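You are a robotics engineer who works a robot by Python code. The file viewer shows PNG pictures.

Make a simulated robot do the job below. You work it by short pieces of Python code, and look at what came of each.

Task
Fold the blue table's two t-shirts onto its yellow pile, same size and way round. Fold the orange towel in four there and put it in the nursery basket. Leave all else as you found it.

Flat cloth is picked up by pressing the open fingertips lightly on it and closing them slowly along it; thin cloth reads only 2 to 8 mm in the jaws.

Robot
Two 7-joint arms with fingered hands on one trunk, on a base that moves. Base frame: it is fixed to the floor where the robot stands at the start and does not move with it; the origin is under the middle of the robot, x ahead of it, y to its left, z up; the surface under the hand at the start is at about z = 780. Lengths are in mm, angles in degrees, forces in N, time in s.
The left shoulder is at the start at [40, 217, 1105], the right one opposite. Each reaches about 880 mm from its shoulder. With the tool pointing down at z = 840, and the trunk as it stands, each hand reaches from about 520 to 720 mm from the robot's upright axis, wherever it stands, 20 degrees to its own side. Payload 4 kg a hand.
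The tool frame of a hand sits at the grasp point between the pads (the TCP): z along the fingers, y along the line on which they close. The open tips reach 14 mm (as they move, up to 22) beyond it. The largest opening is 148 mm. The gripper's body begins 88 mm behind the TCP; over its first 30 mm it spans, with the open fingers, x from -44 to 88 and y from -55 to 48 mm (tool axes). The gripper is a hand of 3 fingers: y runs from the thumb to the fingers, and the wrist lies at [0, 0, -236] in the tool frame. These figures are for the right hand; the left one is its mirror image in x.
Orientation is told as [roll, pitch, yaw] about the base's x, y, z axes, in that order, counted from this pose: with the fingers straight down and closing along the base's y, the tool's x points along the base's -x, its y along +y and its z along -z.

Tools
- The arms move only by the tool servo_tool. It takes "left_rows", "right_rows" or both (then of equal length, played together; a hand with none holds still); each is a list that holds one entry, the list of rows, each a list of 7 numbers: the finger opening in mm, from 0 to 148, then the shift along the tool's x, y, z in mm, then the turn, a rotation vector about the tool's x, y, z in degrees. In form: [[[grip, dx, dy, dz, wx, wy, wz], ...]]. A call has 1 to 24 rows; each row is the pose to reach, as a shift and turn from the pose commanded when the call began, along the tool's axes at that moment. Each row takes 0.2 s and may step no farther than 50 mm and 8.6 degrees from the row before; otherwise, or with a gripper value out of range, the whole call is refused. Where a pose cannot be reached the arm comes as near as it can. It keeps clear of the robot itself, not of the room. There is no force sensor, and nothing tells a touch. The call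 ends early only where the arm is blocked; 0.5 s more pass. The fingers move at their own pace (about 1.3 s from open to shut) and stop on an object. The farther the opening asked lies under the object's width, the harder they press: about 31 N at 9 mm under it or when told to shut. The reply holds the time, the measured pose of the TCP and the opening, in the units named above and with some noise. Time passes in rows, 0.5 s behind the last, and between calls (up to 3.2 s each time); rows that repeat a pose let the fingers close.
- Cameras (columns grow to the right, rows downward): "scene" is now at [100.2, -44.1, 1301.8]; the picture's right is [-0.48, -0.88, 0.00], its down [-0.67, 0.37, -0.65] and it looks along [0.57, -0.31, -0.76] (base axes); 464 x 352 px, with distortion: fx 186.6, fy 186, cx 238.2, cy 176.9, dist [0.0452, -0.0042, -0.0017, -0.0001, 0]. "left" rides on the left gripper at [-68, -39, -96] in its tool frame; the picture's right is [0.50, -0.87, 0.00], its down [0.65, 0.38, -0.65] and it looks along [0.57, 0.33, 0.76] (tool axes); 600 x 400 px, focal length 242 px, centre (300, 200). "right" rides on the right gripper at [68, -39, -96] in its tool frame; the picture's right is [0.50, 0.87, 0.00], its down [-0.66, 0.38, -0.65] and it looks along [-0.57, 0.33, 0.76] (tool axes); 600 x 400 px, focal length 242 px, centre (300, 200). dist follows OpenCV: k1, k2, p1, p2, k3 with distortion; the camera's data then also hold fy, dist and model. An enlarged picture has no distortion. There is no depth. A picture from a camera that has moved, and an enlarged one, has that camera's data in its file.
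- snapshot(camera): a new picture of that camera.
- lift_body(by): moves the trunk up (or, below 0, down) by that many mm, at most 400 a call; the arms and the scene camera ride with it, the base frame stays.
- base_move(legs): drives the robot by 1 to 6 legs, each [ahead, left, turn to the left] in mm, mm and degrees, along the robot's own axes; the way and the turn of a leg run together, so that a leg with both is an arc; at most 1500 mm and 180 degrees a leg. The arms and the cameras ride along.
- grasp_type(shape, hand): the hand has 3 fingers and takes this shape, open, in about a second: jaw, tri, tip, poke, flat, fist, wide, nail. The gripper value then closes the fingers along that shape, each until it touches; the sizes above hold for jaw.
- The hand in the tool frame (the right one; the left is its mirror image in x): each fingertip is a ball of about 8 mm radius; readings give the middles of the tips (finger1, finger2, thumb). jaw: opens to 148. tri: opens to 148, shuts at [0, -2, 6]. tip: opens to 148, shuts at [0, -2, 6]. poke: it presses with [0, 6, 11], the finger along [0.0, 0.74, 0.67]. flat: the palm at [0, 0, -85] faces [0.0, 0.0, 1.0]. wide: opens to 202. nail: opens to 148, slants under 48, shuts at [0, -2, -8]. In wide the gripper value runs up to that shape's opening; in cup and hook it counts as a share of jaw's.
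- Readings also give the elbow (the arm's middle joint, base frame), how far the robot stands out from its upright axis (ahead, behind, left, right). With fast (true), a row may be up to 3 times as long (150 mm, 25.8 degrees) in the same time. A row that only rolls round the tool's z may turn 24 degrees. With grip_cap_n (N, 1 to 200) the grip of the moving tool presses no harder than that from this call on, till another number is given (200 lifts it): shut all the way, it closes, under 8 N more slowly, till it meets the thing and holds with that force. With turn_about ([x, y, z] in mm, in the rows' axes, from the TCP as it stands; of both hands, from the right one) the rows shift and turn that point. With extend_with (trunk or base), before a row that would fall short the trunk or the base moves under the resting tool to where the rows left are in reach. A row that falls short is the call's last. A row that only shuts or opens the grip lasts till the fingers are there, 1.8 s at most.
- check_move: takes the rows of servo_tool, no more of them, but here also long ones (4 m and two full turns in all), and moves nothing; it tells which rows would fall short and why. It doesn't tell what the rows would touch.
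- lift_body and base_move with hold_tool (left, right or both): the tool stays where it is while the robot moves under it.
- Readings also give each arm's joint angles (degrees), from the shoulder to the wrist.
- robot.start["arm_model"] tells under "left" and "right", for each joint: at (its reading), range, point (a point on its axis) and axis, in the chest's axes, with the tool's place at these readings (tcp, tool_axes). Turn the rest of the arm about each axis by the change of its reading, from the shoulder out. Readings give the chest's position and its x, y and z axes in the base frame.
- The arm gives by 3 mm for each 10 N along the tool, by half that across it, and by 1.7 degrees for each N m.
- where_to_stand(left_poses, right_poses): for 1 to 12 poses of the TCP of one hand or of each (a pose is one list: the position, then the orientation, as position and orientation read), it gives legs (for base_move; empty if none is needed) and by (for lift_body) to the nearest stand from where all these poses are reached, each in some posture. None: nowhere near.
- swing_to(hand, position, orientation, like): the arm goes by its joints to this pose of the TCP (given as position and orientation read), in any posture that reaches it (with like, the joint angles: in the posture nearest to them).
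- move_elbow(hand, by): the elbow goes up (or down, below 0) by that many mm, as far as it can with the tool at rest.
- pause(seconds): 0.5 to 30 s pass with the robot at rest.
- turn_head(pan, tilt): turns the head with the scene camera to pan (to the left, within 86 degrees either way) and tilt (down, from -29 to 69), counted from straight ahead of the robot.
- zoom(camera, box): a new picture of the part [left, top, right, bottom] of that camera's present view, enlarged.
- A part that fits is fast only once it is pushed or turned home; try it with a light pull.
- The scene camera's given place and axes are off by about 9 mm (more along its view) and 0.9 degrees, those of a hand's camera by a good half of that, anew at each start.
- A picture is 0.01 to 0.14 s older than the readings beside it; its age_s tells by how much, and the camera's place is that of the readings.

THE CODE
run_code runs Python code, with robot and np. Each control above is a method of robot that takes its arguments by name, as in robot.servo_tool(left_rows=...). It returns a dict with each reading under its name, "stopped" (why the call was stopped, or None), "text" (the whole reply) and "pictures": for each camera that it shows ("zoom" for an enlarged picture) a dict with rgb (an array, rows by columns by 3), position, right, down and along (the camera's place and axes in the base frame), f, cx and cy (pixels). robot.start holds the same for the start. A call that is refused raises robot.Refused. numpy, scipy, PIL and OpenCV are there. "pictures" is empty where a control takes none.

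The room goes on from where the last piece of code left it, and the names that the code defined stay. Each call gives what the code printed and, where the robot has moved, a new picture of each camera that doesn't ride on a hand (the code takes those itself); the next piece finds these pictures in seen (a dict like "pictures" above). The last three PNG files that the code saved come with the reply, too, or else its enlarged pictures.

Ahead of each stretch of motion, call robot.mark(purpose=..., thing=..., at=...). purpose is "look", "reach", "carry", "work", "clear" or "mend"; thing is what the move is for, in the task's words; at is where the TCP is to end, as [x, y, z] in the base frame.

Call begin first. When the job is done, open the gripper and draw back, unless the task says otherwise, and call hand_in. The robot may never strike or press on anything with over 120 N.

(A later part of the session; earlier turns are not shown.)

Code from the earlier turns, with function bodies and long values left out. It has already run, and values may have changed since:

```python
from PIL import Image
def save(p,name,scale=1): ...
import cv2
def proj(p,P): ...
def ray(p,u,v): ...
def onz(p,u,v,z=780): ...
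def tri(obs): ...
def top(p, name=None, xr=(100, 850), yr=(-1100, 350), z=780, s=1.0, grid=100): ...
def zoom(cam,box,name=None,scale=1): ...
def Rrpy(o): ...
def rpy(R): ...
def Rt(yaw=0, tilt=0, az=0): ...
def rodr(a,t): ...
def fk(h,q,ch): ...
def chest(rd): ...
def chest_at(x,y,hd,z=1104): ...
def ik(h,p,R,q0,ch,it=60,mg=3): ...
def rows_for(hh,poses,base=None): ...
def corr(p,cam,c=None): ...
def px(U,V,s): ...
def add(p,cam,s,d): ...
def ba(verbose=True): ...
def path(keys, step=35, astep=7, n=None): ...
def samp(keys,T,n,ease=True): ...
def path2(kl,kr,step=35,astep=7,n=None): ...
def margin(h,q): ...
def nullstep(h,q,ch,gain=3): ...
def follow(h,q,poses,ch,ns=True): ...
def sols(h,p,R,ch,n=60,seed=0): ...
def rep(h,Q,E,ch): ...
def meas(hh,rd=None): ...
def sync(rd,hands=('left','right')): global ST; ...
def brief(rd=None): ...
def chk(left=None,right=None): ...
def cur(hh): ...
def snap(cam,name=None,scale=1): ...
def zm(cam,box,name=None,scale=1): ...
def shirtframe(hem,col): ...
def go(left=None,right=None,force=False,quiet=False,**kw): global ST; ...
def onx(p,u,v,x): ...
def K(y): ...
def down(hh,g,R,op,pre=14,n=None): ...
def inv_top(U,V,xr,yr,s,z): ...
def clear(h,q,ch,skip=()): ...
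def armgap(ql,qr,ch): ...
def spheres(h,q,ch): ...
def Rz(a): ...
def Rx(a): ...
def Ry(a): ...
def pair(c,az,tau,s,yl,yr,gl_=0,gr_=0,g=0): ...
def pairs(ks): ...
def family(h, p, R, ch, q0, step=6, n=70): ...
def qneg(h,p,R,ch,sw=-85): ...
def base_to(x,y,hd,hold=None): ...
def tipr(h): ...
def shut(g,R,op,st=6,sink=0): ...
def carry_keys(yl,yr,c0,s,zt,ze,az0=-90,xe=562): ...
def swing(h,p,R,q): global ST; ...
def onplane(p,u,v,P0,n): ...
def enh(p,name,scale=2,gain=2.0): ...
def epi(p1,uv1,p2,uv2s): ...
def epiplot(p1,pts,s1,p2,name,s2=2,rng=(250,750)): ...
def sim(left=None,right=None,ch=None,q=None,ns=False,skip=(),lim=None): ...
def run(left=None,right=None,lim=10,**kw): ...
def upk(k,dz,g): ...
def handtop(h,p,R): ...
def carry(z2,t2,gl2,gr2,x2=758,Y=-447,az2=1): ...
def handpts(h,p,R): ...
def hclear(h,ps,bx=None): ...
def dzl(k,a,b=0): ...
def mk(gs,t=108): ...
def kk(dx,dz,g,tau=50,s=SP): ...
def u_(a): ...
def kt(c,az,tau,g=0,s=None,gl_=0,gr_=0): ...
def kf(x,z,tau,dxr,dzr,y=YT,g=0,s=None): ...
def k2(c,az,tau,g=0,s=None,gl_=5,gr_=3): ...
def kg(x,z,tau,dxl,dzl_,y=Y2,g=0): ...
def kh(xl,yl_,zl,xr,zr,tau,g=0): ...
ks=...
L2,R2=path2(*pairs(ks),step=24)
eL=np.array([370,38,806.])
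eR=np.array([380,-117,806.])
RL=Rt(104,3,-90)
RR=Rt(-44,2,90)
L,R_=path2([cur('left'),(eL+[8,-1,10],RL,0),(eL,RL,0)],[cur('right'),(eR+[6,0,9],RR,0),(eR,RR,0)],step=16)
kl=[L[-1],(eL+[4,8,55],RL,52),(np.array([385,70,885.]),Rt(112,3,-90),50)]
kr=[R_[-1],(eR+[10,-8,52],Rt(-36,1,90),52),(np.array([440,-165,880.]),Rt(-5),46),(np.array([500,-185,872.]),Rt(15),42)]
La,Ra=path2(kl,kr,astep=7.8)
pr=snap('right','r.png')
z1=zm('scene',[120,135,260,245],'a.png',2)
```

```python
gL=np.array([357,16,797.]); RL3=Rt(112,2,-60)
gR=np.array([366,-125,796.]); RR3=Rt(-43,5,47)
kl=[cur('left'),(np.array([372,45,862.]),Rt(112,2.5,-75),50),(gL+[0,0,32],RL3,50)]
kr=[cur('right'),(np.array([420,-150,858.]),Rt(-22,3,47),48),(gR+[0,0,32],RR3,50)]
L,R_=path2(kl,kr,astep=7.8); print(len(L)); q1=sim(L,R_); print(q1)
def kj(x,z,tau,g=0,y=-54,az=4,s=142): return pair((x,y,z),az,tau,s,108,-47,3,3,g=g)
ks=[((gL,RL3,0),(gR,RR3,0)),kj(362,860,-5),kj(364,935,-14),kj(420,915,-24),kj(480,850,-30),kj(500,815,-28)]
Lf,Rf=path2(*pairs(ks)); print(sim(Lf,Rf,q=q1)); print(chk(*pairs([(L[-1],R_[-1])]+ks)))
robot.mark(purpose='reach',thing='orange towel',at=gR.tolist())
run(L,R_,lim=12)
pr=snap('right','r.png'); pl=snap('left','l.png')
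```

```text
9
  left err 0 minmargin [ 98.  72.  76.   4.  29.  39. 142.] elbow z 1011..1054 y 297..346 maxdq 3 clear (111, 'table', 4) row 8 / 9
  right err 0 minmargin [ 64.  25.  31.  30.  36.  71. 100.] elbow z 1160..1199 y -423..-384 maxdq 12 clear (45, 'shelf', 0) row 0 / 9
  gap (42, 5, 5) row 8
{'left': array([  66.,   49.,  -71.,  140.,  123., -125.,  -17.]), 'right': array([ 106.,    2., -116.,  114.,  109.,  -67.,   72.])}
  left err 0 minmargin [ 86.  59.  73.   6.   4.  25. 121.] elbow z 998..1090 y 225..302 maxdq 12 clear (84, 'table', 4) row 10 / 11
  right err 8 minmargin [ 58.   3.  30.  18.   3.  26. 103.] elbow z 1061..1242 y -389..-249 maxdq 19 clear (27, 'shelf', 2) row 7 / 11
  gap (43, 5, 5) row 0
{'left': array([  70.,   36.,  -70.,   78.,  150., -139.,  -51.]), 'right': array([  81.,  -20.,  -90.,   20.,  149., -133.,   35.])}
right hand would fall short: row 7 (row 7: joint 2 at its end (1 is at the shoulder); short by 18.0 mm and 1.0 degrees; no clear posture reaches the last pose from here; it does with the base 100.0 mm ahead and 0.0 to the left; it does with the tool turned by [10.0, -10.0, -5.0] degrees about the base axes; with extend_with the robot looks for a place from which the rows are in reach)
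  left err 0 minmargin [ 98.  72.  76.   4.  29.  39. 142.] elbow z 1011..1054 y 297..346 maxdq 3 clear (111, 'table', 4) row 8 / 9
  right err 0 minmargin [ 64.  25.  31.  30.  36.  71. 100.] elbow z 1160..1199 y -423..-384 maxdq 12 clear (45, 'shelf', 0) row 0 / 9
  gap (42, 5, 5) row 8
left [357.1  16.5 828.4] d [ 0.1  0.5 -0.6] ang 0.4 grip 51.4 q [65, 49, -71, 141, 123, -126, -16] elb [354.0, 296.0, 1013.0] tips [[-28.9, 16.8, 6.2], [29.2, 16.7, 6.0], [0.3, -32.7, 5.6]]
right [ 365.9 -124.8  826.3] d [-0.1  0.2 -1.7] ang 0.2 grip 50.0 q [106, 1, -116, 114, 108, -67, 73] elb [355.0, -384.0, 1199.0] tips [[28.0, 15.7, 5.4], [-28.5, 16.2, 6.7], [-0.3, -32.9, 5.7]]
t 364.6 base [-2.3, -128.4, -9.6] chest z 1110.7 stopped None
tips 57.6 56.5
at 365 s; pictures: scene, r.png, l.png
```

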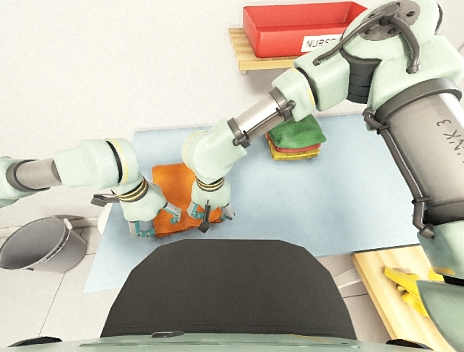

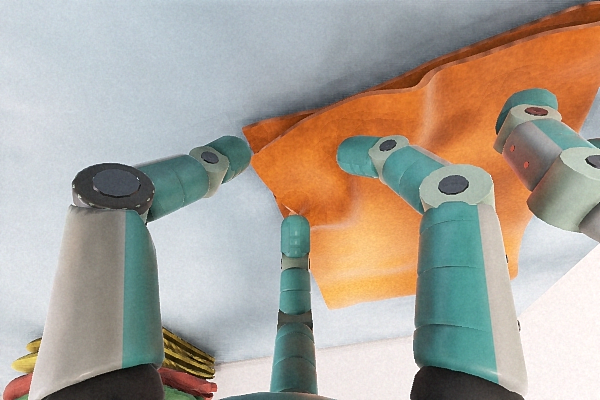

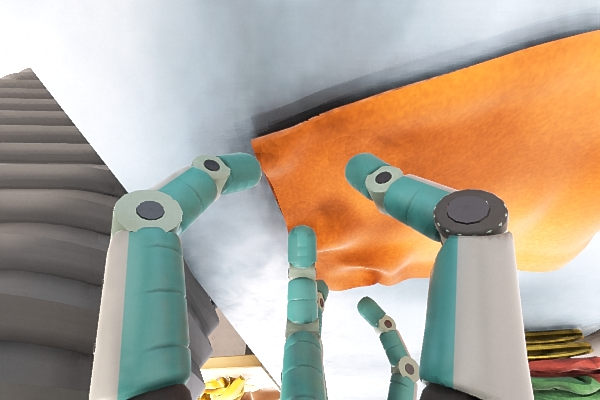

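```python
cR=onz(pr,242,127,785); cL=onz(pl,251,140,790); print(cR.round(1),onz(pr,253,153,790).round(1),cL.round(1))
gR=cR+36*u_(46); gR[2]=796; gL=cL+33*u_(-36); gL[2]=797; print(gL,gR)
assert np.linalg.norm(gL-[357,16,797])<12 and np.linalg.norm(gR-[366,-125,796])<10
L=down('left',gL,RL3,50,n=2)+shut(gL,RL3,50,st=5,sink=4)
R_=down('right',gR,RR3,50,n=2)+shut(gR,RR3,50,st=5,sink=4)
run(L,R_)
a=zm('left',[230,110,380,250],'l.png',1.5); b=zm('right',[220,110,380,250],'r.png',1.5)
```

```text
[ 344.7 -148.8  785. ] [ 359.9 -147.5  790. ] [331.9  35.9 790. ]
[358.56634655  16.45949354 797.        ] [ 369.69113155 -122.87503204  796.        ]
  left err 0 minmargin [107.  72.  77.   5.  43.  38. 151.] elbow z 979..1002 y 297..298 maxdq 2 clear (75, 'table', 4) row 12 / 16
  right err 0 minmargin [ 66.  23.  28.  31.  57.  97. 100.] elbow z 1168..1190 y -383..-379 maxdq 1 clear (74, 'table', 4) row 11 / 16
  gap (41, 5, 5) row 1
left [359.   15.3 796.9] d [ 0.4 -1.2  3.9] ang 0.7 grip 21.6 q [59, 49, -70, 139, 115, -124, -20] elb [341.0, 298.0, 986.0] tips [[-9.4, 4.7, -0.1], [9.7, 4.5, 2.1], [-0.3, -11.8, 3.2]]
right [ 369.4 -120.8  795.1] d [-0.3  2.1  3.1] ang 0.4 grip 21.2 q [102, 0, -118, 112, 104, -66, 73] elb [361.0, -379.0, 1172.0] tips [[8.6, 6.6, 1.9], [-8.1, 4.3, 0.6], [0.0, -12.4, 2.7]]
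t 370.0 base [-2.3, -128.4, -9.6] chest z 1110.8 stopped None
tips 19.2 18.8
at 370 s; pictures: scene, l.png, r.png
```

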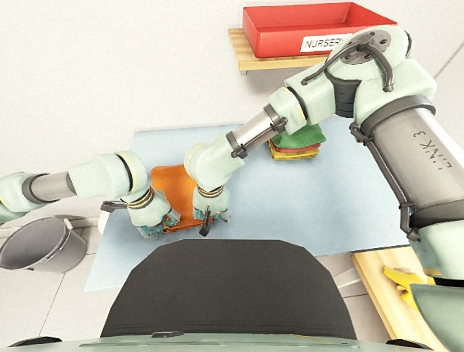

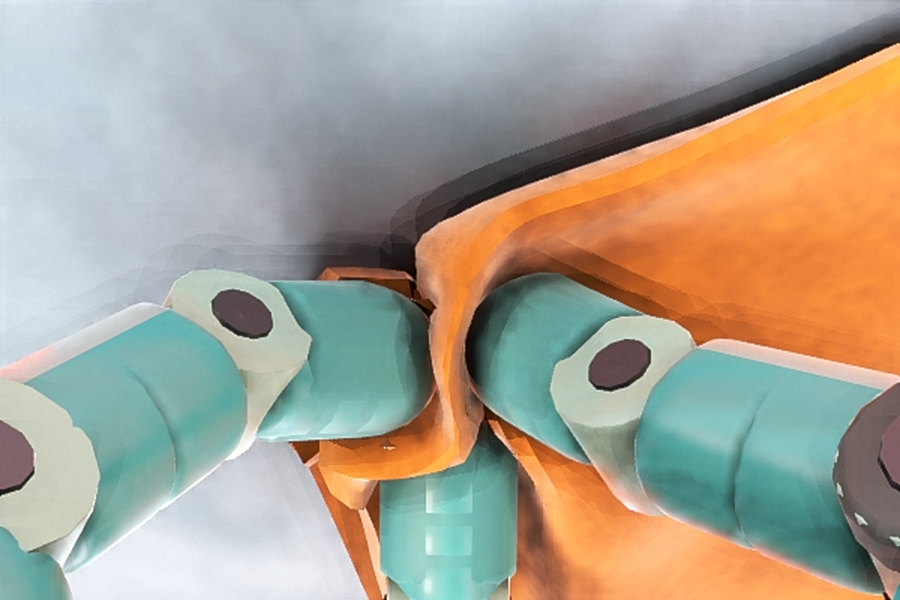

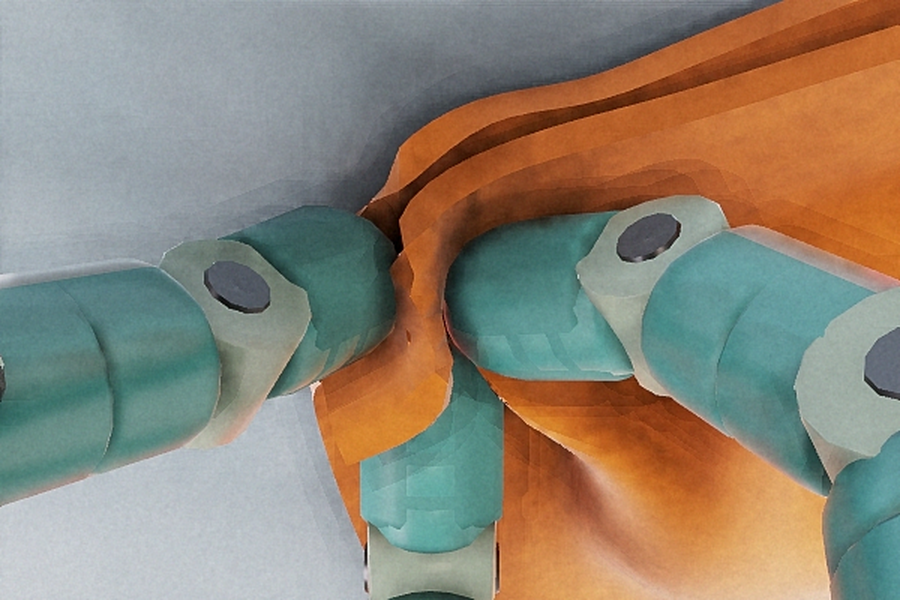

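```python
def kj(x,z,tau,g=0,y=-53,az=4.5,s=138): return pair((x,y,z),az,tau,s,107.5,-47.5,2,3,g=g)
ks=[(cur('left'),cur('right')),kj(365,820,0),kj(365,846,-2)]
L1,R1=path2(*pairs(ks),step=18)
robot.mark(purpose='work',thing='orange towel',at=[495,-50,815])
run(L1,R1,lim=12)
pr=snap('right','r.png'); pl=snap('left','l.png'); z1=zm('scene',[135,150,255,245],'a.png',2)
```

```text
left err 0 minmargin [101.  72.  77.   6.  36.  39. 151.] elbow z 988..1025 y 298..298 maxdq 5 clear (84, 'table', 4) row 0 / 4
  right err 0 minmargin [ 64.  23.  29.  33.  42.  93. 102.] elbow z 1175..1203 y -384..-379 maxdq 7 clear (83, 'table', 4) row 0 / 4
  gap (39, 5, 5) row 1
left [358.8  15.3 845.1] d [-0.8 -0.5 -0.9] ang 0.4 grip 21.2 q [68, 50, -69, 139, 128, -125, -19] elb [357.0, 298.0, 1025.0] tips [[-9.4, 4.7, -0.1], [9.8, 4.0, 1.1], [0.2, -10.2, 1.6]]
right [ 369.6 -120.3  844.4] d [-0.8  1.5 -1.6] ang 0.4 grip 21.0 q [107, 1, -114, 109, 121, -70, 64] elb [354.0, -384.0, 1204.0] tips [[8.6, 6.6, 1.9], [-8.1, 4.3, 0.6], [0.0, -12.4, 2.7]]
t 371.4 base [-2.3, -128.4, -9.6] chest z 1109.8 stopped None
tips 18.1 18.8
at 371 s; pictures: scene, r.png, l.png, a.png
```

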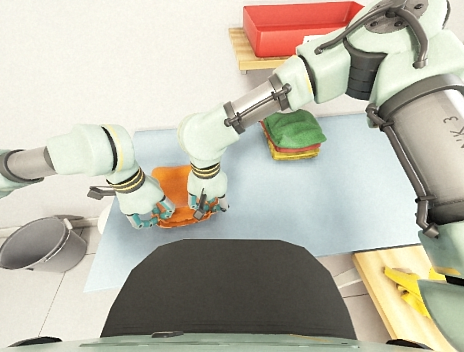

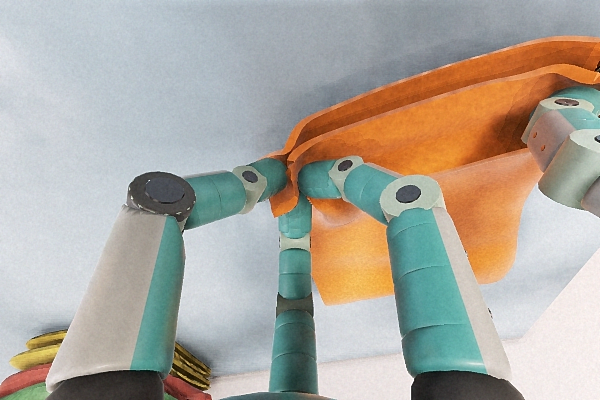

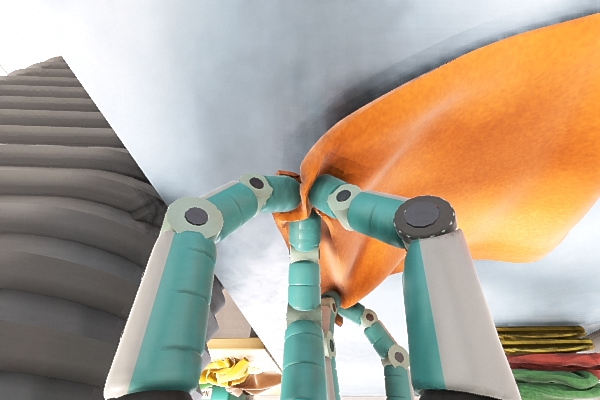

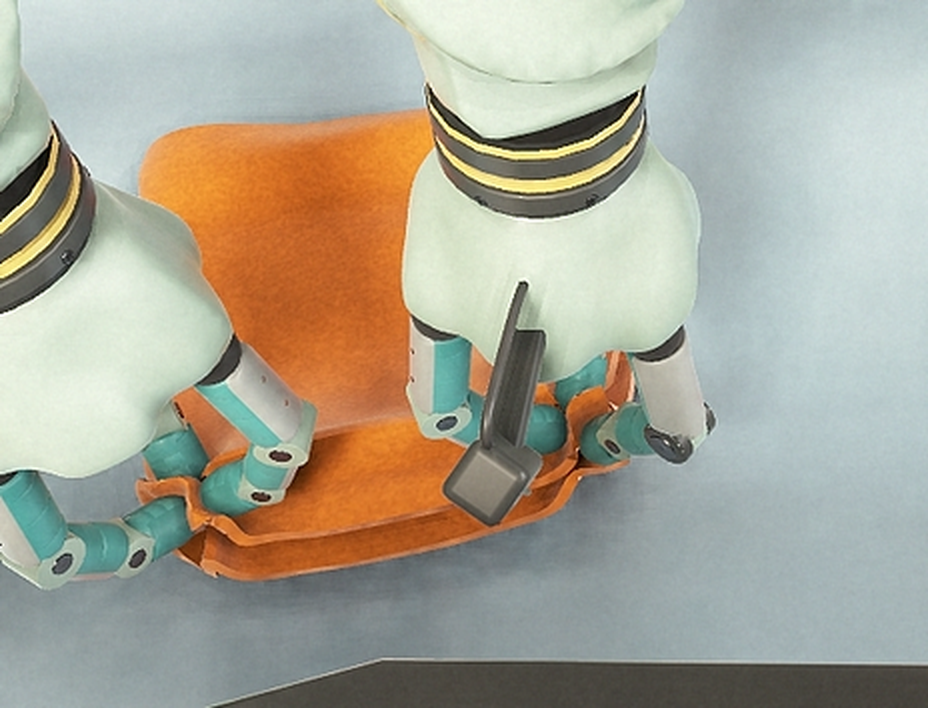

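```python
ks=[(cur('left'),cur('right')),kj(364,895,-6),kj(368,936,-11),kj(395,930,-15,y=-51)]
L1,R1=path2(*pairs(ks),step=20)
run(L1,R1,lim=12)
pr=snap('right','r.png'); pl=snap('left','l.png'); z1=zm('scene',[125,140,265,250],'a.png',2)
```

```text
left err 0 minmargin [ 85.  71.  76.   7.   9.  35. 145.] elbow z 1033..1095 y 291..298 maxdq 6 clear (138, 'table', 4) row 0 / 7
  right err 0 minmargin [ 57.  23.  34.  37.   9.  73. 111.] elbow z 1209..1248 y -388..-372 maxdq 7 clear (106, 'shelf', 2) row 6 / 7
  gap (39, 5, 5) row 0
left [388.8  17.5 929.1] d [-0.8 -0.3 -0.9] ang 0.3 grip 21.0 q [83, 49, -70, 121, 155, -129, -26] elb [373.0, 292.0, 1089.0] tips [[-9.2, 4.8, 2.2], [9.7, 4.8, 2.0], [0.2, -10.2, 1.6]]
right [ 400.3 -118.4  928.5] d [-0.1  1.4 -1.5] ang 0.4 grip 20.8 q [110, 0, -109, 88, 154, -91, 49] elb [347.0, -376.0, 1229.0] tips [[9.9, 5.5, 2.8], [-8.2, 3.9, 1.4], [0.1, -13.1, 3.1]]
t 373.4 base [-2.3, -128.4, -9.6] chest z 1111.1 stopped None
tips 18.1 19.4
at 373 s; pictures: scene, r.png, l.png, a.png
```

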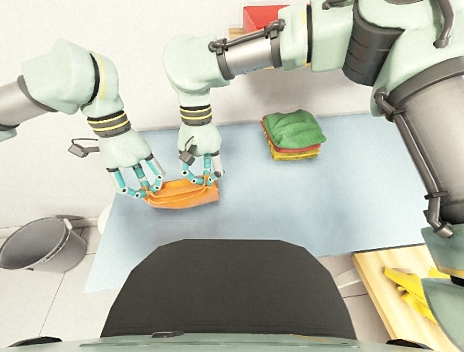

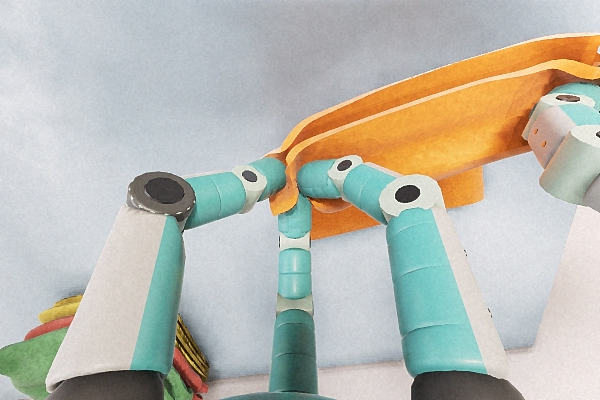

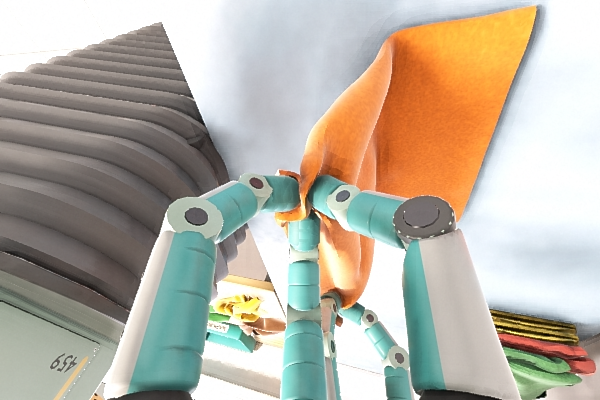

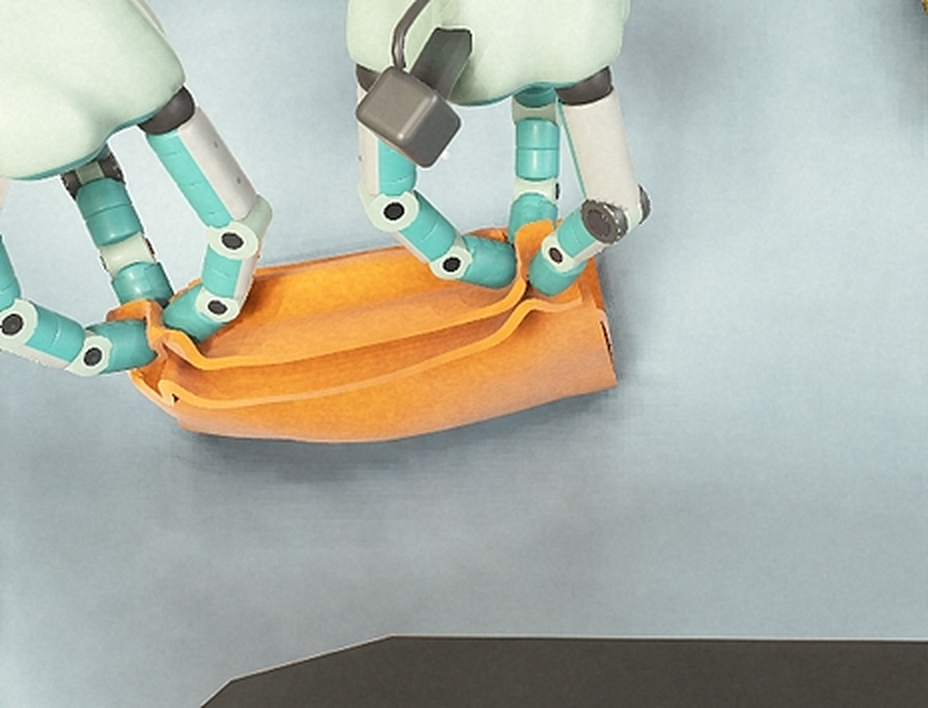

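```python
print('far edge (left cam)',[onz(pl,u,v,789).round() for u,v in ((537,6),(505,100),(470,190),(457,220))],'side',[onz(pl,u,v,789).round() for u,v in ((470,17),(398,32))])
print('far edge (right cam)',[onz(pr,u,v,789).round() for u,v in ((312,238),(385,223),(450,209),(483,197))])
print('scene side',[onz(z1,u/2,v/2,789).round() for u,v in ((616,385),(607,315),(597,255))],[onz(z1,u/2,v/2,800).round() for u,v in ((182,428),(350,441),(500,410))])
a=zm('left',[380,0,580,240],'l.png',1.5); b=zm('right',[270,150,500,260],'r.png',1.5)
```

```text
far edge (left cam) [array([515.,  66., 789.]), array([520.,   7., 789.]), array([525., -88., 789.]), array([ 526., -135.,  789.])] side [array([479.,  65., 789.]), array([434.,  60., 789.])]
far edge (right cam) [array([ 525., -134.,  789.]), array([523., -44., 789.]), array([521.,  30., 789.]), array([513.,  65., 789.])]
scene side [array([ 419., -147.,  789.]), array([ 461., -147.,  789.]), array([ 500., -145.,  789.])] [array([421.,  54., 800.]), array([402., -23., 800.]), array([407., -92., 800.])]
at 373 s; pictures: l.png, r.png
```

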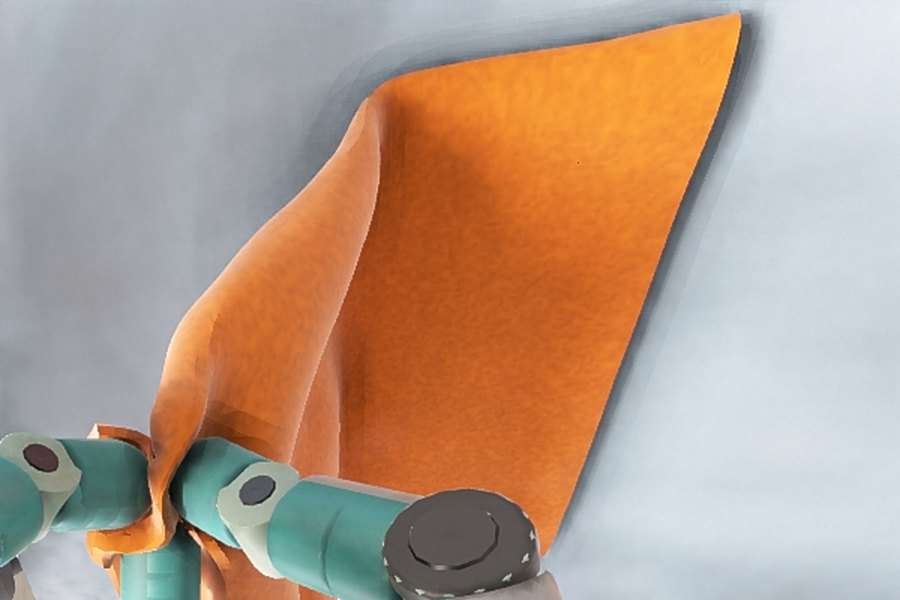

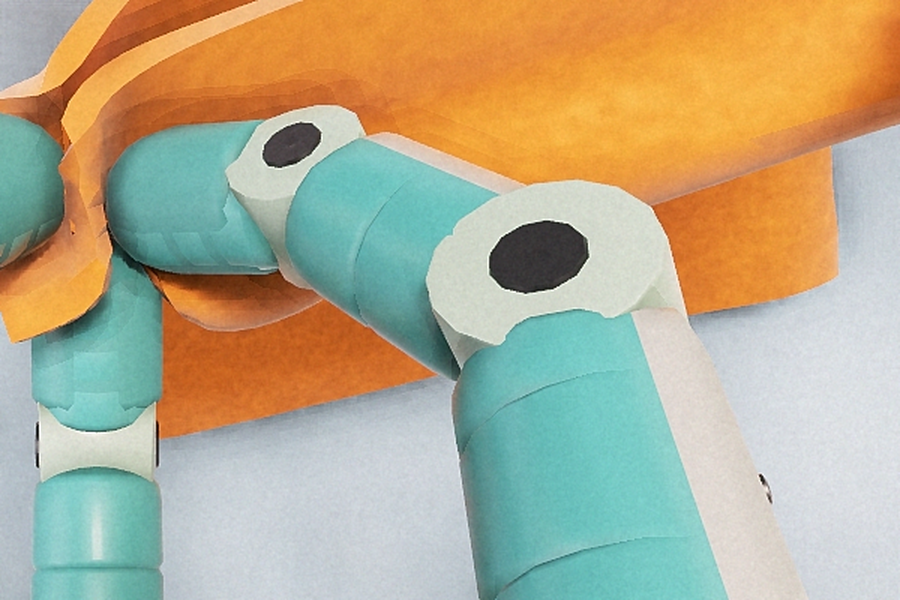

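```python
for t in (-27,-23,-19):
    ks=[(cur('left'),cur('right')),kj(428,888,t*0.8,y=-46,az=4),kj(468,846,t,y=-41,az=3.5,s=140),kj(489,818,t,y=-40,az=3,s=141)]
    L1,R1=path2(*pairs(ks),step=18); print(t,sim(L1,R1)); print(chk(L1,R1)[:200])
```

```text
left err 0 minmargin [ 88.  62.  76.  26.   9.  24. 122.] elbow z 1012..1081 y 239..290 maxdq 5 clear (88, 'table', 4) row 9 / 10
  right err 3 minmargin [ 61.   5.  35.  25.   3.  33. 125.] elbow z 1062..1219 y -369..-257 maxdq 13 clear (40, 'shelf', 2) row 6 / 10
  gap (39, 5, 5) row 0
-27 {'left': array([  69.,   39.,  -69.,   83.,  150., -140.,  -50.]), 'right': array([  81.,  -18.,  -90.,   27.,  149., -131.,   40.])}
every row is in reach
  left err 0 minmargin [ 88.  63.  76.  25.  10.  26. 123.] elbow z 1009..1081 y 247..290 maxdq 4 clear (91, 'table', 4) row 9 / 10
  right err 0 minmargin [ 61.   7.  35.  35.   4.  51. 125.] elbow z 1093..1220 y -370..-276 maxdq 7 clear (41, 'shelf', 2) row 6 / 10
  gap (39, 5, 5) row 0
-23 {'left': array([  68.,   40.,  -67.,   88.,  146., -138.,  -49.]), 'right': array([  89.,  -16., -111.,   37.,  160., -113.,   32.])}
every row is in reach
  left err 0 minmargin [ 88.  64.  76.  25.  10.  28. 124.] elbow z 1005..1081 y 254..291 maxdq 4 clear (94, 'table', 4) row 9 / 10
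  right err 0 minmargin [ 61.  11.  34.  45.   8.  60. 125.] elbow z 1109..1221 y -371..-297 maxdq 6 clear (44, 'shelf', 2) row 7 / 10
  gap (39, 5, 5) row 0
-19 {'left': array([  67.,   41.,  -65.,   92.,  142., -136.,  -48.]), 'right': array([  91.,  -12., -113.,   47.,  155., -104.,   32.])}
every row is in reach
at 373 s; pictures: scene
```

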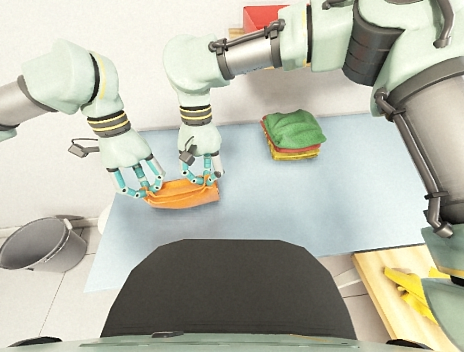

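```python
t=-22
ks=[(cur('left'),cur('right')),kj(426,888,-18,y=-46,az=4),kj(464,848,t,y=-41,az=3.5,s=140),kj(488,826,t,y=-40,az=3,s=141)]
L1,R1=path2(*pairs(ks),step=18)
run(L1,R1,lim=12)
pr=snap('right','r.png'); pl=snap('left','l.png'); z1=zm('scene',[130,150,250,245],'a.png',2)
```

```text
left err 0 minmargin [ 89.  63.  76.  25.  10.  27. 124.] elbow z 1014..1080 y 250..290 maxdq 5 clear (100, 'table', 4) row 8 / 9
  right err 0 minmargin [ 61.   9.  33.  39.   3.  54. 125.] elbow z 1106..1220 y -370..-284 maxdq 7 clear (42, 'shelf', 2) row 6 / 9
  gap (39, 5, 5) row 0
left [483.4  29.2 825.5] d [-0.9 -1.2 -0.5] ang 0.1 grip 20.2 q [69, 41, -67, 91, 146, -137, -48] elb [384.0, 251.0, 1015.0] tips [[-9.2, 4.8, 2.2], [9.7, 4.8, 2.0], [0.2, -10.2, 1.6]]
right [ 491.2 -108.   824.7] d [-0.5  2.4 -1.3] ang 0.4 grip 20.6 q [85, -13, -96, 43, 148, -120, 42] elb [363.0, -296.0, 1078.0] tips [[9.9, 5.5, 2.8], [-8.2, 3.9, 1.4], [0.1, -13.1, 3.1]]
t 375.8 base [-2.3, -128.4, -9.6] chest z 1110.7 stopped None
tips 18.1 19.4
at 376 s; pictures: scene, r.png, l.png, a.png
```

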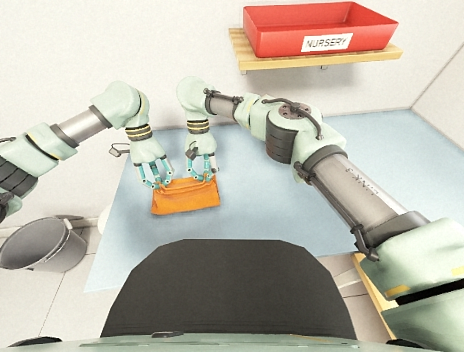

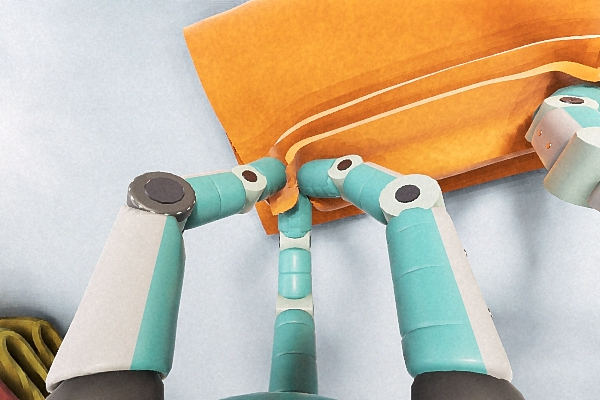

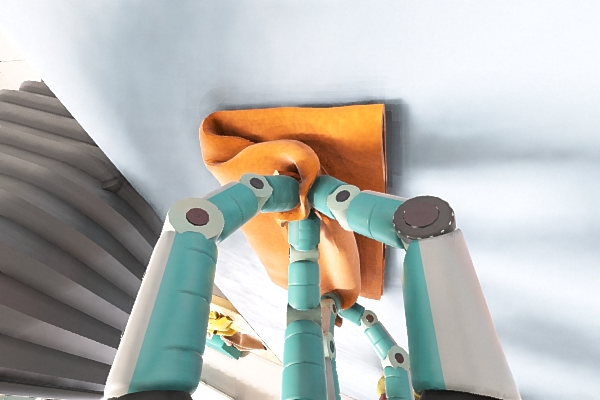

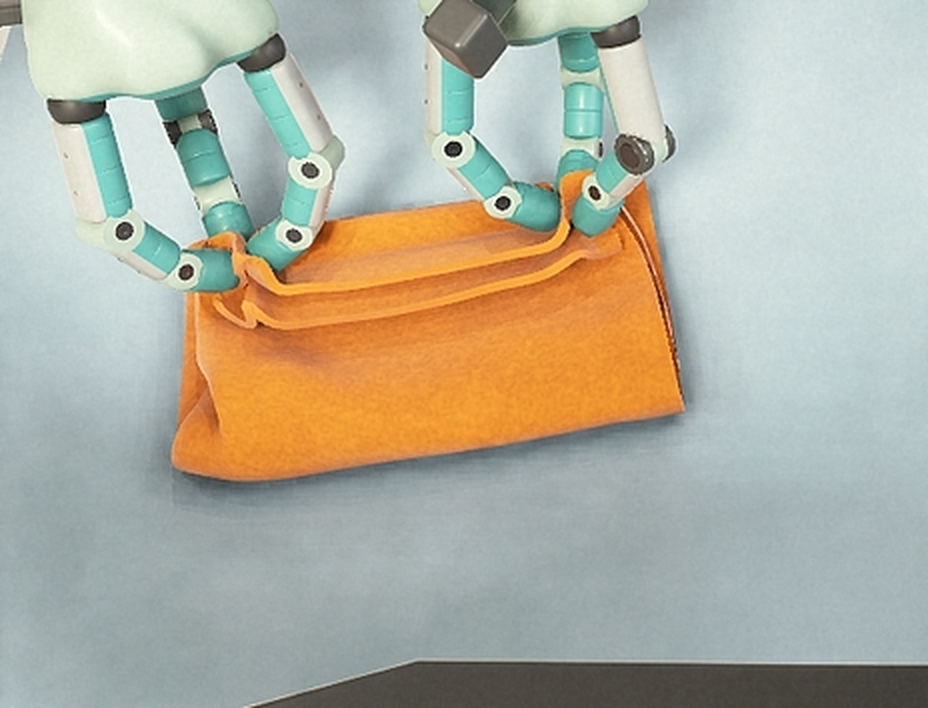

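```python
print('fold',[onz(z1,u/2,v/2,789).round() for u,v in ((175,465),(260,480),(450,452),(683,410))])
print('fold R',tri([(z1,683/2,410/2),(pr,184,29)]),'far R',onz(pr,267,235,789).round(),'far L',onz(pl,384,104,789).round(),'fold L',onz(pl,199,132,795).round())
a=zm('left',[185,85,405,310],'l.png',1.5); b=zm('right',[200,100,400,250],'r.png',1.5)
```

```text
fold [array([406.,  57., 789.]), array([394.,  23., 789.]), array([395., -52., 789.]), array([ 400., -147.,  789.])]
fold R (array([ 398. , -147.8,  792.3]), array([0.6, 0.6])) far R [ 527. -141.  789.] far L [517.  65. 789.] fold L [403.  49. 795.]
at 376 s; pictures: l.png, r.png
```

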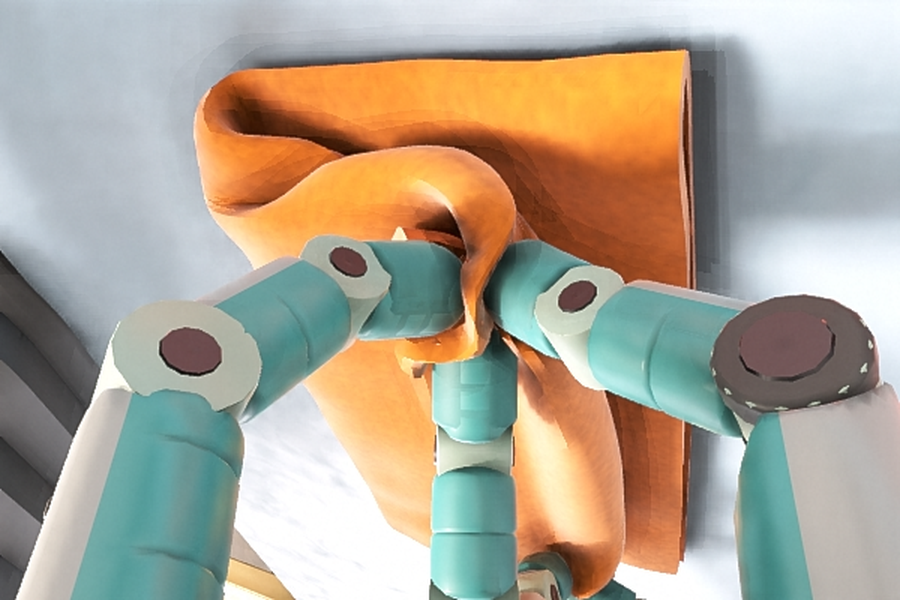

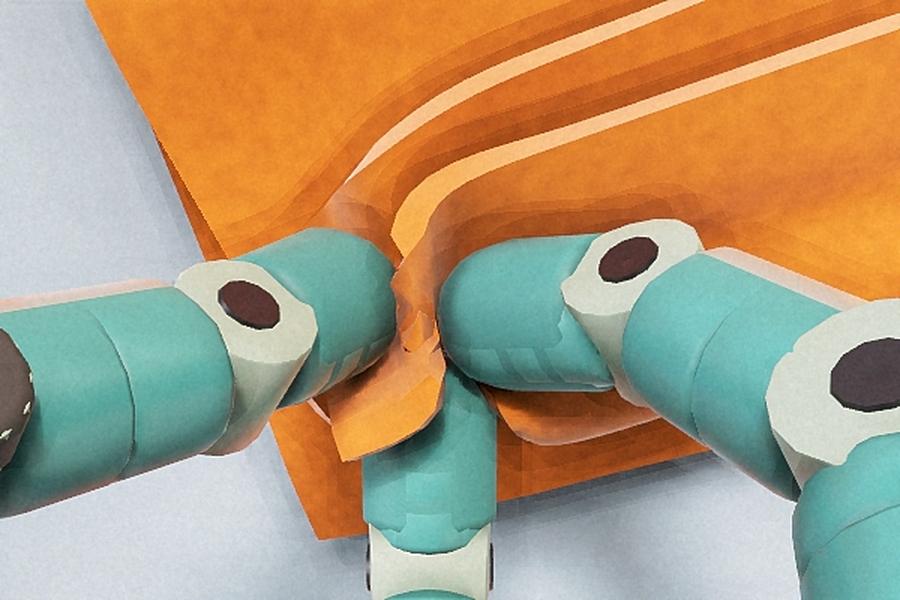

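```python
def kq(xl,xr,z,tau,g,yl_=34,yr_=-111):
    k=kj(0,0,tau,g=g,az=3); return ((np.array([xl,yl_,z],float),k[0][1],g),(np.array([xr,yr_,z],float),k[1][1],g))
ks=[(cur('left'),cur('right')),kq(470,487,825,-22,0,32,-110),kq(462,484,821,-22,0)]
L1,R1=path2(*pairs(ks),n=3)
rel=[kq(462,484,820,-21,14),kq(464,486,820,-18,28),kq(470,491,819,-13,38),kq(482,501,818,-7,42),kq(498,514,817,-2,42),kq(516,530,817,0,42),kq(533,545,818,0,42),kq(545,555,826,1,42),kq(548,556,845,3,42),kq(542,548,868,5,44)]
La,Ra=pairs(rel)
robot.mark(purpose='work',thing='orange towel',at=[545,-40,826])
run(L1+La,R1+Ra,lim=12)
pr=snap('right','r.png'); pl=snap('left','l.png'); z1=zm('scene',[130,150,250,245],'a.png',2)
```

```text
left err 0 minmargin [102.  63.  80.  37.  18.  27. 120.] elbow z 983..1015 y 255..275 maxdq 6 clear (95, 'table', 4) row 2 / 13
  right err 0 minmargin [ 79.  11.  51.  41.  16.  44. 125.] elbow z 1075..1115 y -353..-295 maxdq 8 clear (42, 'shelf', 2) row 11 / 13
  gap (43, 5, 5) row 0
left [541.6  34.7 867.4] d [-0.4  0.7 -0.6] ang 0.4 grip 42.2 q [68, 44, -58, 105, 123, -133, -47] elb [376.0, 267.0, 1020.0] tips [[-26.5, 15.2, 5.7], [25.4, 14.2, 5.9], [-0.4, -29.7, 5.1]]
right [ 548.3 -110.9  866.4] d [ 0.3  0.1 -1.6] ang 0.2 grip 42.8 q [91, -3, -93, 69, 119, -99, 47] elb [368.0, -357.0, 1114.0] tips [[25.6, 14.8, 5.7], [-25.2, 14.2, 6.1], [-0.1, -29.9, 6.2]]
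t 378.9 base [-2.3, -128.4, -9.6] chest z 1109.8 stopped None
tips 51.6 51.0
at 379 s; pictures: scene, r.png, l.png, a.png
```

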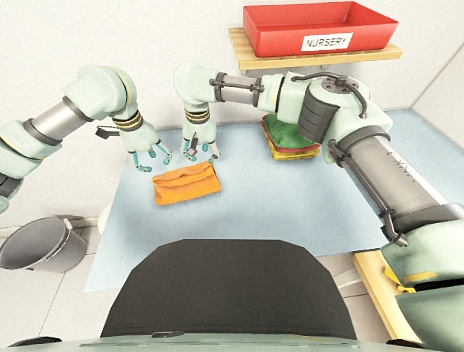

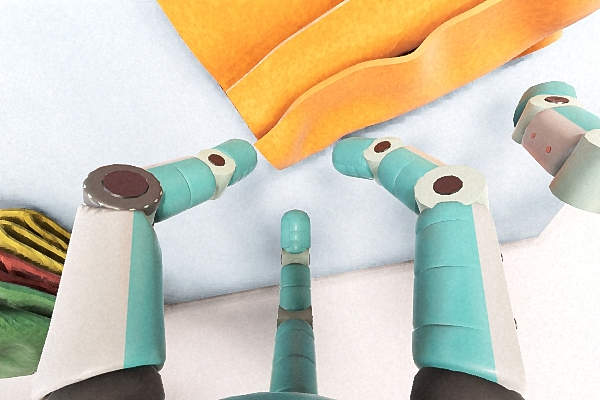

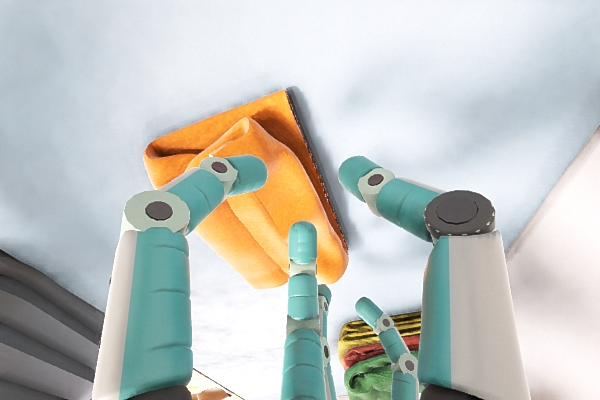

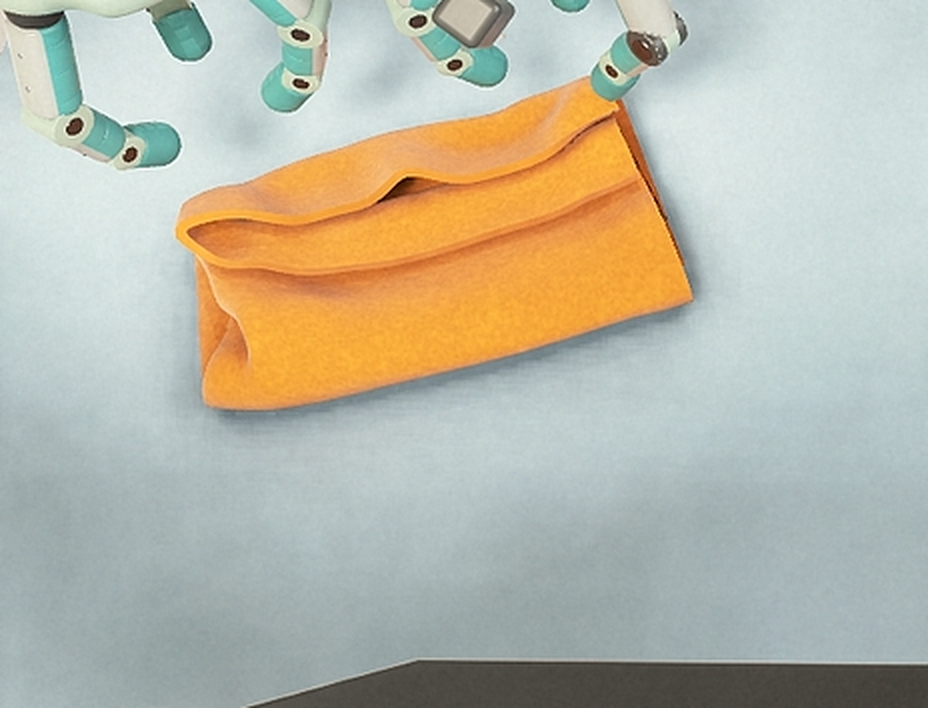

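```python
z1=zm('scene',[145,152,228,215])
top(z1,'b.png',xr=(400,620),yr=(-180,90),z=800,s=3.4,grid=50)
a=zm('left',[130,75,370,300],'l.png',1.5); b=zm('right',[150,0,600,200],'r.png',1.5)
print('far L',onz(pl,286,88,789).round(),'far edge',onz(pl,340,235,789).round(),'fold L',onz(pl,143,152,795).round(),'margin corner',[onz(pl,247,117,z).round() for z in (805,815,825)])
print('right: margin fold',onz(pr,278,168,800).round(),'L3 edge',onz(pr,258,140,806).round(),'L4 edge',onz(pr,226,93,802).round())
```

```text
far L [546.  68. 789.] far edge [574. -94. 789.] fold L [436.  46. 795.] margin corner [array([518.,  60., 805.]), array([520.,  64., 815.]), array([521.,  68., 825.])]
right: margin fold [ 580. -129.  800.] L3 edge [ 548. -134.  806.] L4 edge [ 515. -141.  802.]
at 379 s; pictures: b.png, l.png, r.png
```

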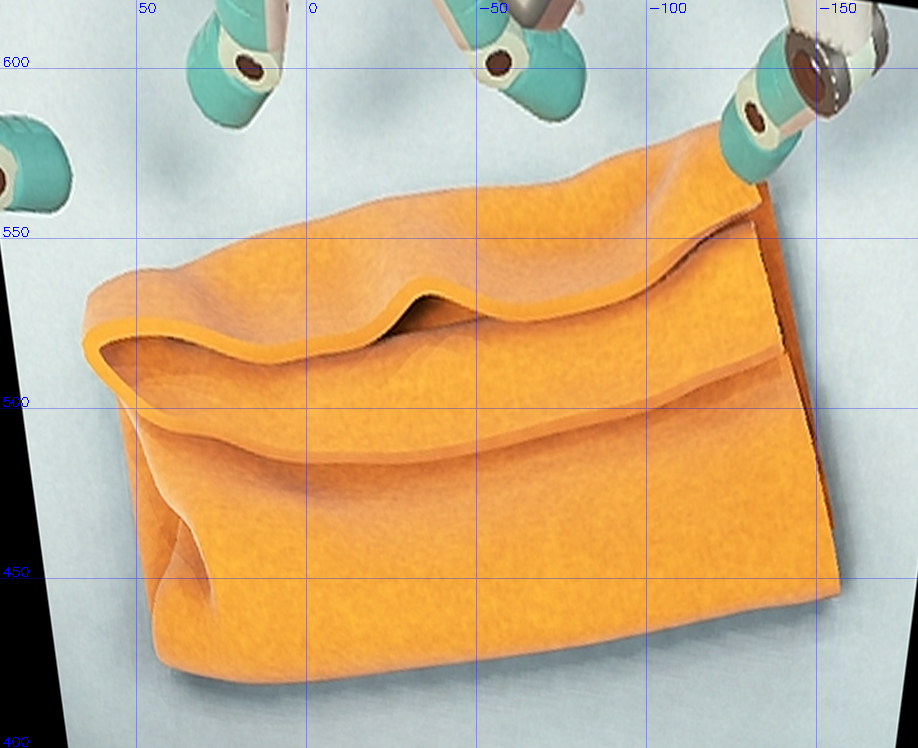

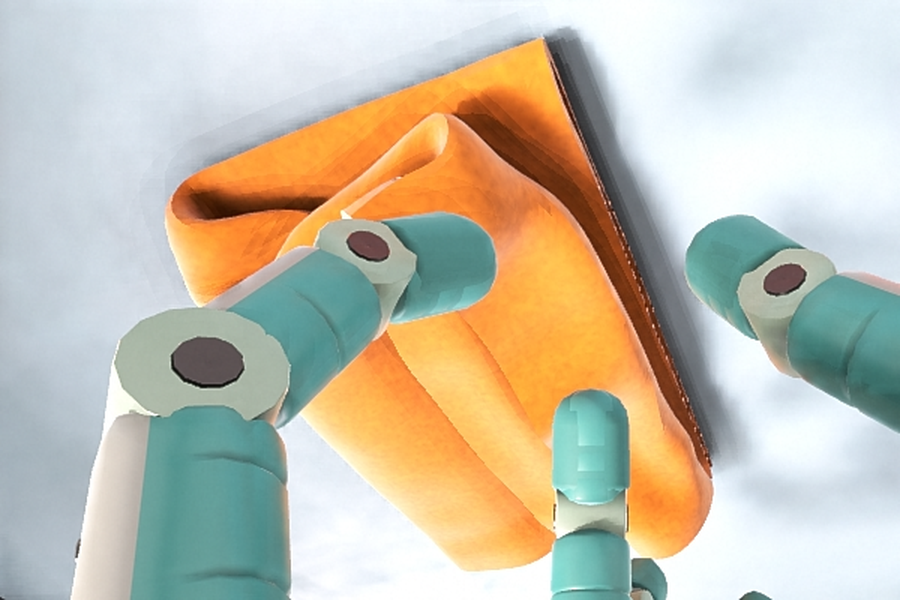

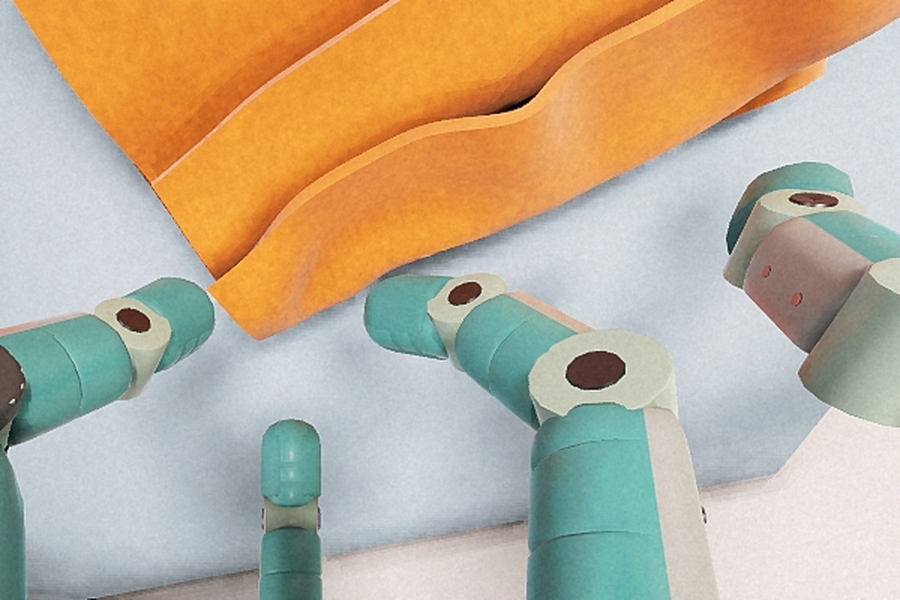

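```python
brief()
P0=np.array([463,-57,0.]); AZP=9
def spread(g,dz=0):
    r=8.2+0.5*g; t=5-1.2*(g-30)/94
    return (P0+r*u_(AZP)+[0,0,808+r*np.sin(np.radians(t))+dz],Rt(39,t,AZP),g)
kl=[cur('left'),(np.array([505,100,880.]),Rt(108,4,-70),46),(np.array([462,140,880.]),Rt(106,5,-90),48)]
kr=[cur('right'),(np.array([515,-88,862.]),Rt(-2,5,AZP),36),spread(30,24)]
L,R_=path2(kl,kr,astep=8); print(len(L))
Rd_=[spread(30,dz) for dz in (12,5,1,0)]
Rs_=[spread(g) for g in (38,50,62,74,86,98,110,120,124)]
q1=sim(L+[L[-1]]*4,R_+Rd_); print(q1); print(sim([L[-1]]*len(Rs_),Rs_,q=q1)); print(chk(L+[L[-1]]*13,R_+Rd_+Rs_))
im=cv2.resize(np.asarray(z1['rgb']).astype(np.uint8),None,fx=2,fy=2,interpolation=cv2.INTER_CUBIC)
for g in (30,62,98,124):
    p_,R,_=spread(g); r=8.2+0.5*g
    for a in (30,150,270):
        uv=proj(z1,p_+R@(u_(a)*r+[0,0,14]))*2; cv2.circle(im,tuple(uv.astype(int).tolist()),5,(0,0,255),-1)
Image.fromarray(im).save('a.png')
```

```text
left [541.6  34.7 867.4] d [-0.4  0.7 -0.6] ang 0.4 grip 42.2 q [68, 44, -58, 105, 123, -133, -47] elb [376.0, 267.0, 1020.0] tips [[-26.5, 15.2, 5.7], [25.4, 14.2, 5.9], [-0.4, -29.7, 5.1]]
right [ 548.3 -110.9  866.4] d [ 0.3  0.1 -1.6] ang 0.2 grip 42.8 q [91, -3, -93, 69, 119, -99, 47] elb [368.0, -357.0, 1114.0] tips [[25.6, 14.8, 5.7], [-25.2, 14.2, 6.1], [-0.1, -29.9, 6.2]]
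t 378.9 base [-2.3, -128.4, -9.6] chest z 1109.8 stopped None
12
  left err 0 minmargin [102.  67.  89.  27.  31.  31. 113.] elbow z 1019..1036 y 273..369 maxdq 2 clear (151, 'table', 4) row 0 / 16
  right err 0 minmargin [ 80.  14.  55.  66.  45.  53. 129.] elbow z 1041..1112 y -353..-316 maxdq 6 clear (52, 'shelf', 2) row 0 / 16
  gap (52, 5, 5) row 0
{'left': array([  61.,   64.,  -50.,  117.,  133., -129.,  -59.]), 'right': array([  78.,   -9.,  -86.,   75.,  108., -109.,  -20.])}
  left err 0 minmargin [109.  83.  97.  27.  31.  35. 113.] elbow z 1036..1036 y 369..369 maxdq 0 clear (162, 'table', 4) row 0 / 9
  right err 0 minmargin [ 92.   8.  61.  55.  56.  54. 139.] elbow z 1041..1046 y -313..-277 maxdq 3 clear (92, 'table', 4) row 0 / 9
  gap (98, 5, 4) row 0
{'left': array([  61.,   64.,  -50.,  117.,  133., -129.,  -59.]), 'right': array([  78.,  -15.,  -83.,   57.,  107., -109.,  -33.])}
every row is in reach
at 379 s; pictures: scene, a.png
```

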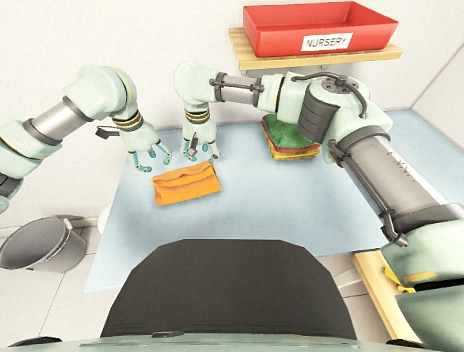

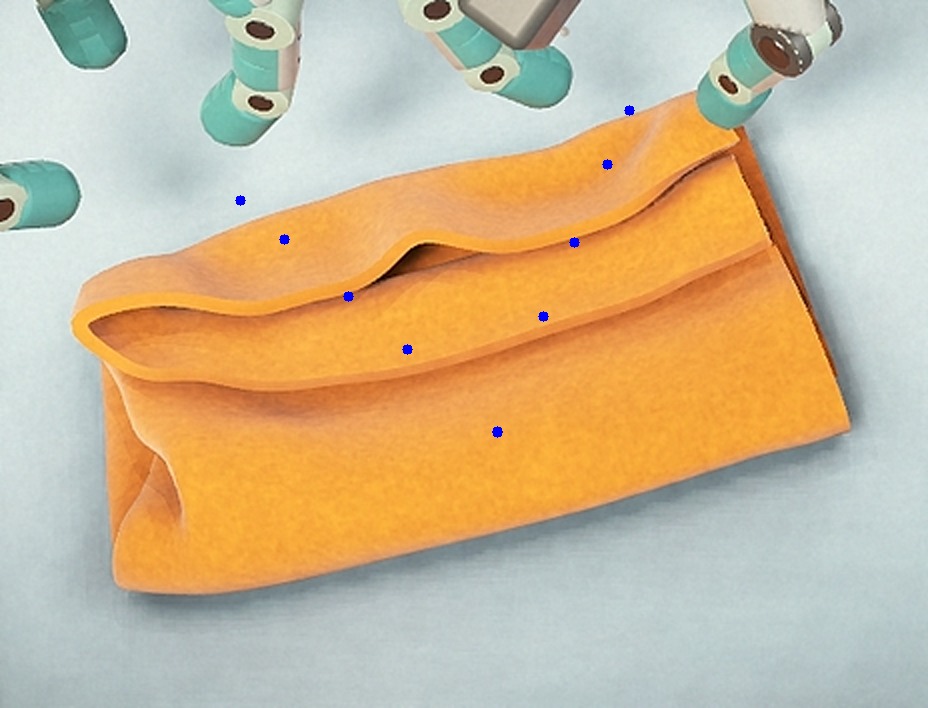

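```python
robot.mark(purpose='mend',thing='orange towel',at=spread(30)[0].round().tolist())
run(L+[L[-1]]*4,R_+Rd_,lim=12)
pr=snap('right','r.png'); pl=snap('left','l.png')
```

```text
left err 0 minmargin [102.  67.  89.  27.  31.  31. 113.] elbow z 1019..1036 y 273..369 maxdq 2 clear (151, 'table', 4) row 0 / 16
  right err 0 minmargin [ 80.  14.  55.  66.  45.  53. 129.] elbow z 1041..1112 y -353..-316 maxdq 6 clear (52, 'shelf', 2) row 0 / 16
  gap (52, 5, 5) row 0
left [461.4 140.7 879.8] d [-0.6  0.7 -0.2] ang 0.3 grip 45.6 q [60, 64, -50, 118, 133, -128, -60] elb [288.0, 369.0, 1039.0] tips [[-27.9, 15.8, 6.1], [26.3, 16.0, 6.4], [0.1, -30.2, 6.0]]
right [486.2 -52.8 810.2] d [0.3 0.6 0.2] ang 0.2 grip 30.2 q [79, -9, -87, 76, 109, -108, -20] elb [361.0, -319.0, 1046.0] tips [[19.6, 10.9, 5.4], [-19.4, 10.7, 5.8], [-0.5, -23.2, 5.6]]
t 382.7 base [-2.3, -128.4, -9.6] chest z 1111.2 stopped None
tips 53.7 39.1
at 383 s; pictures: scene, r.png, l.png
```

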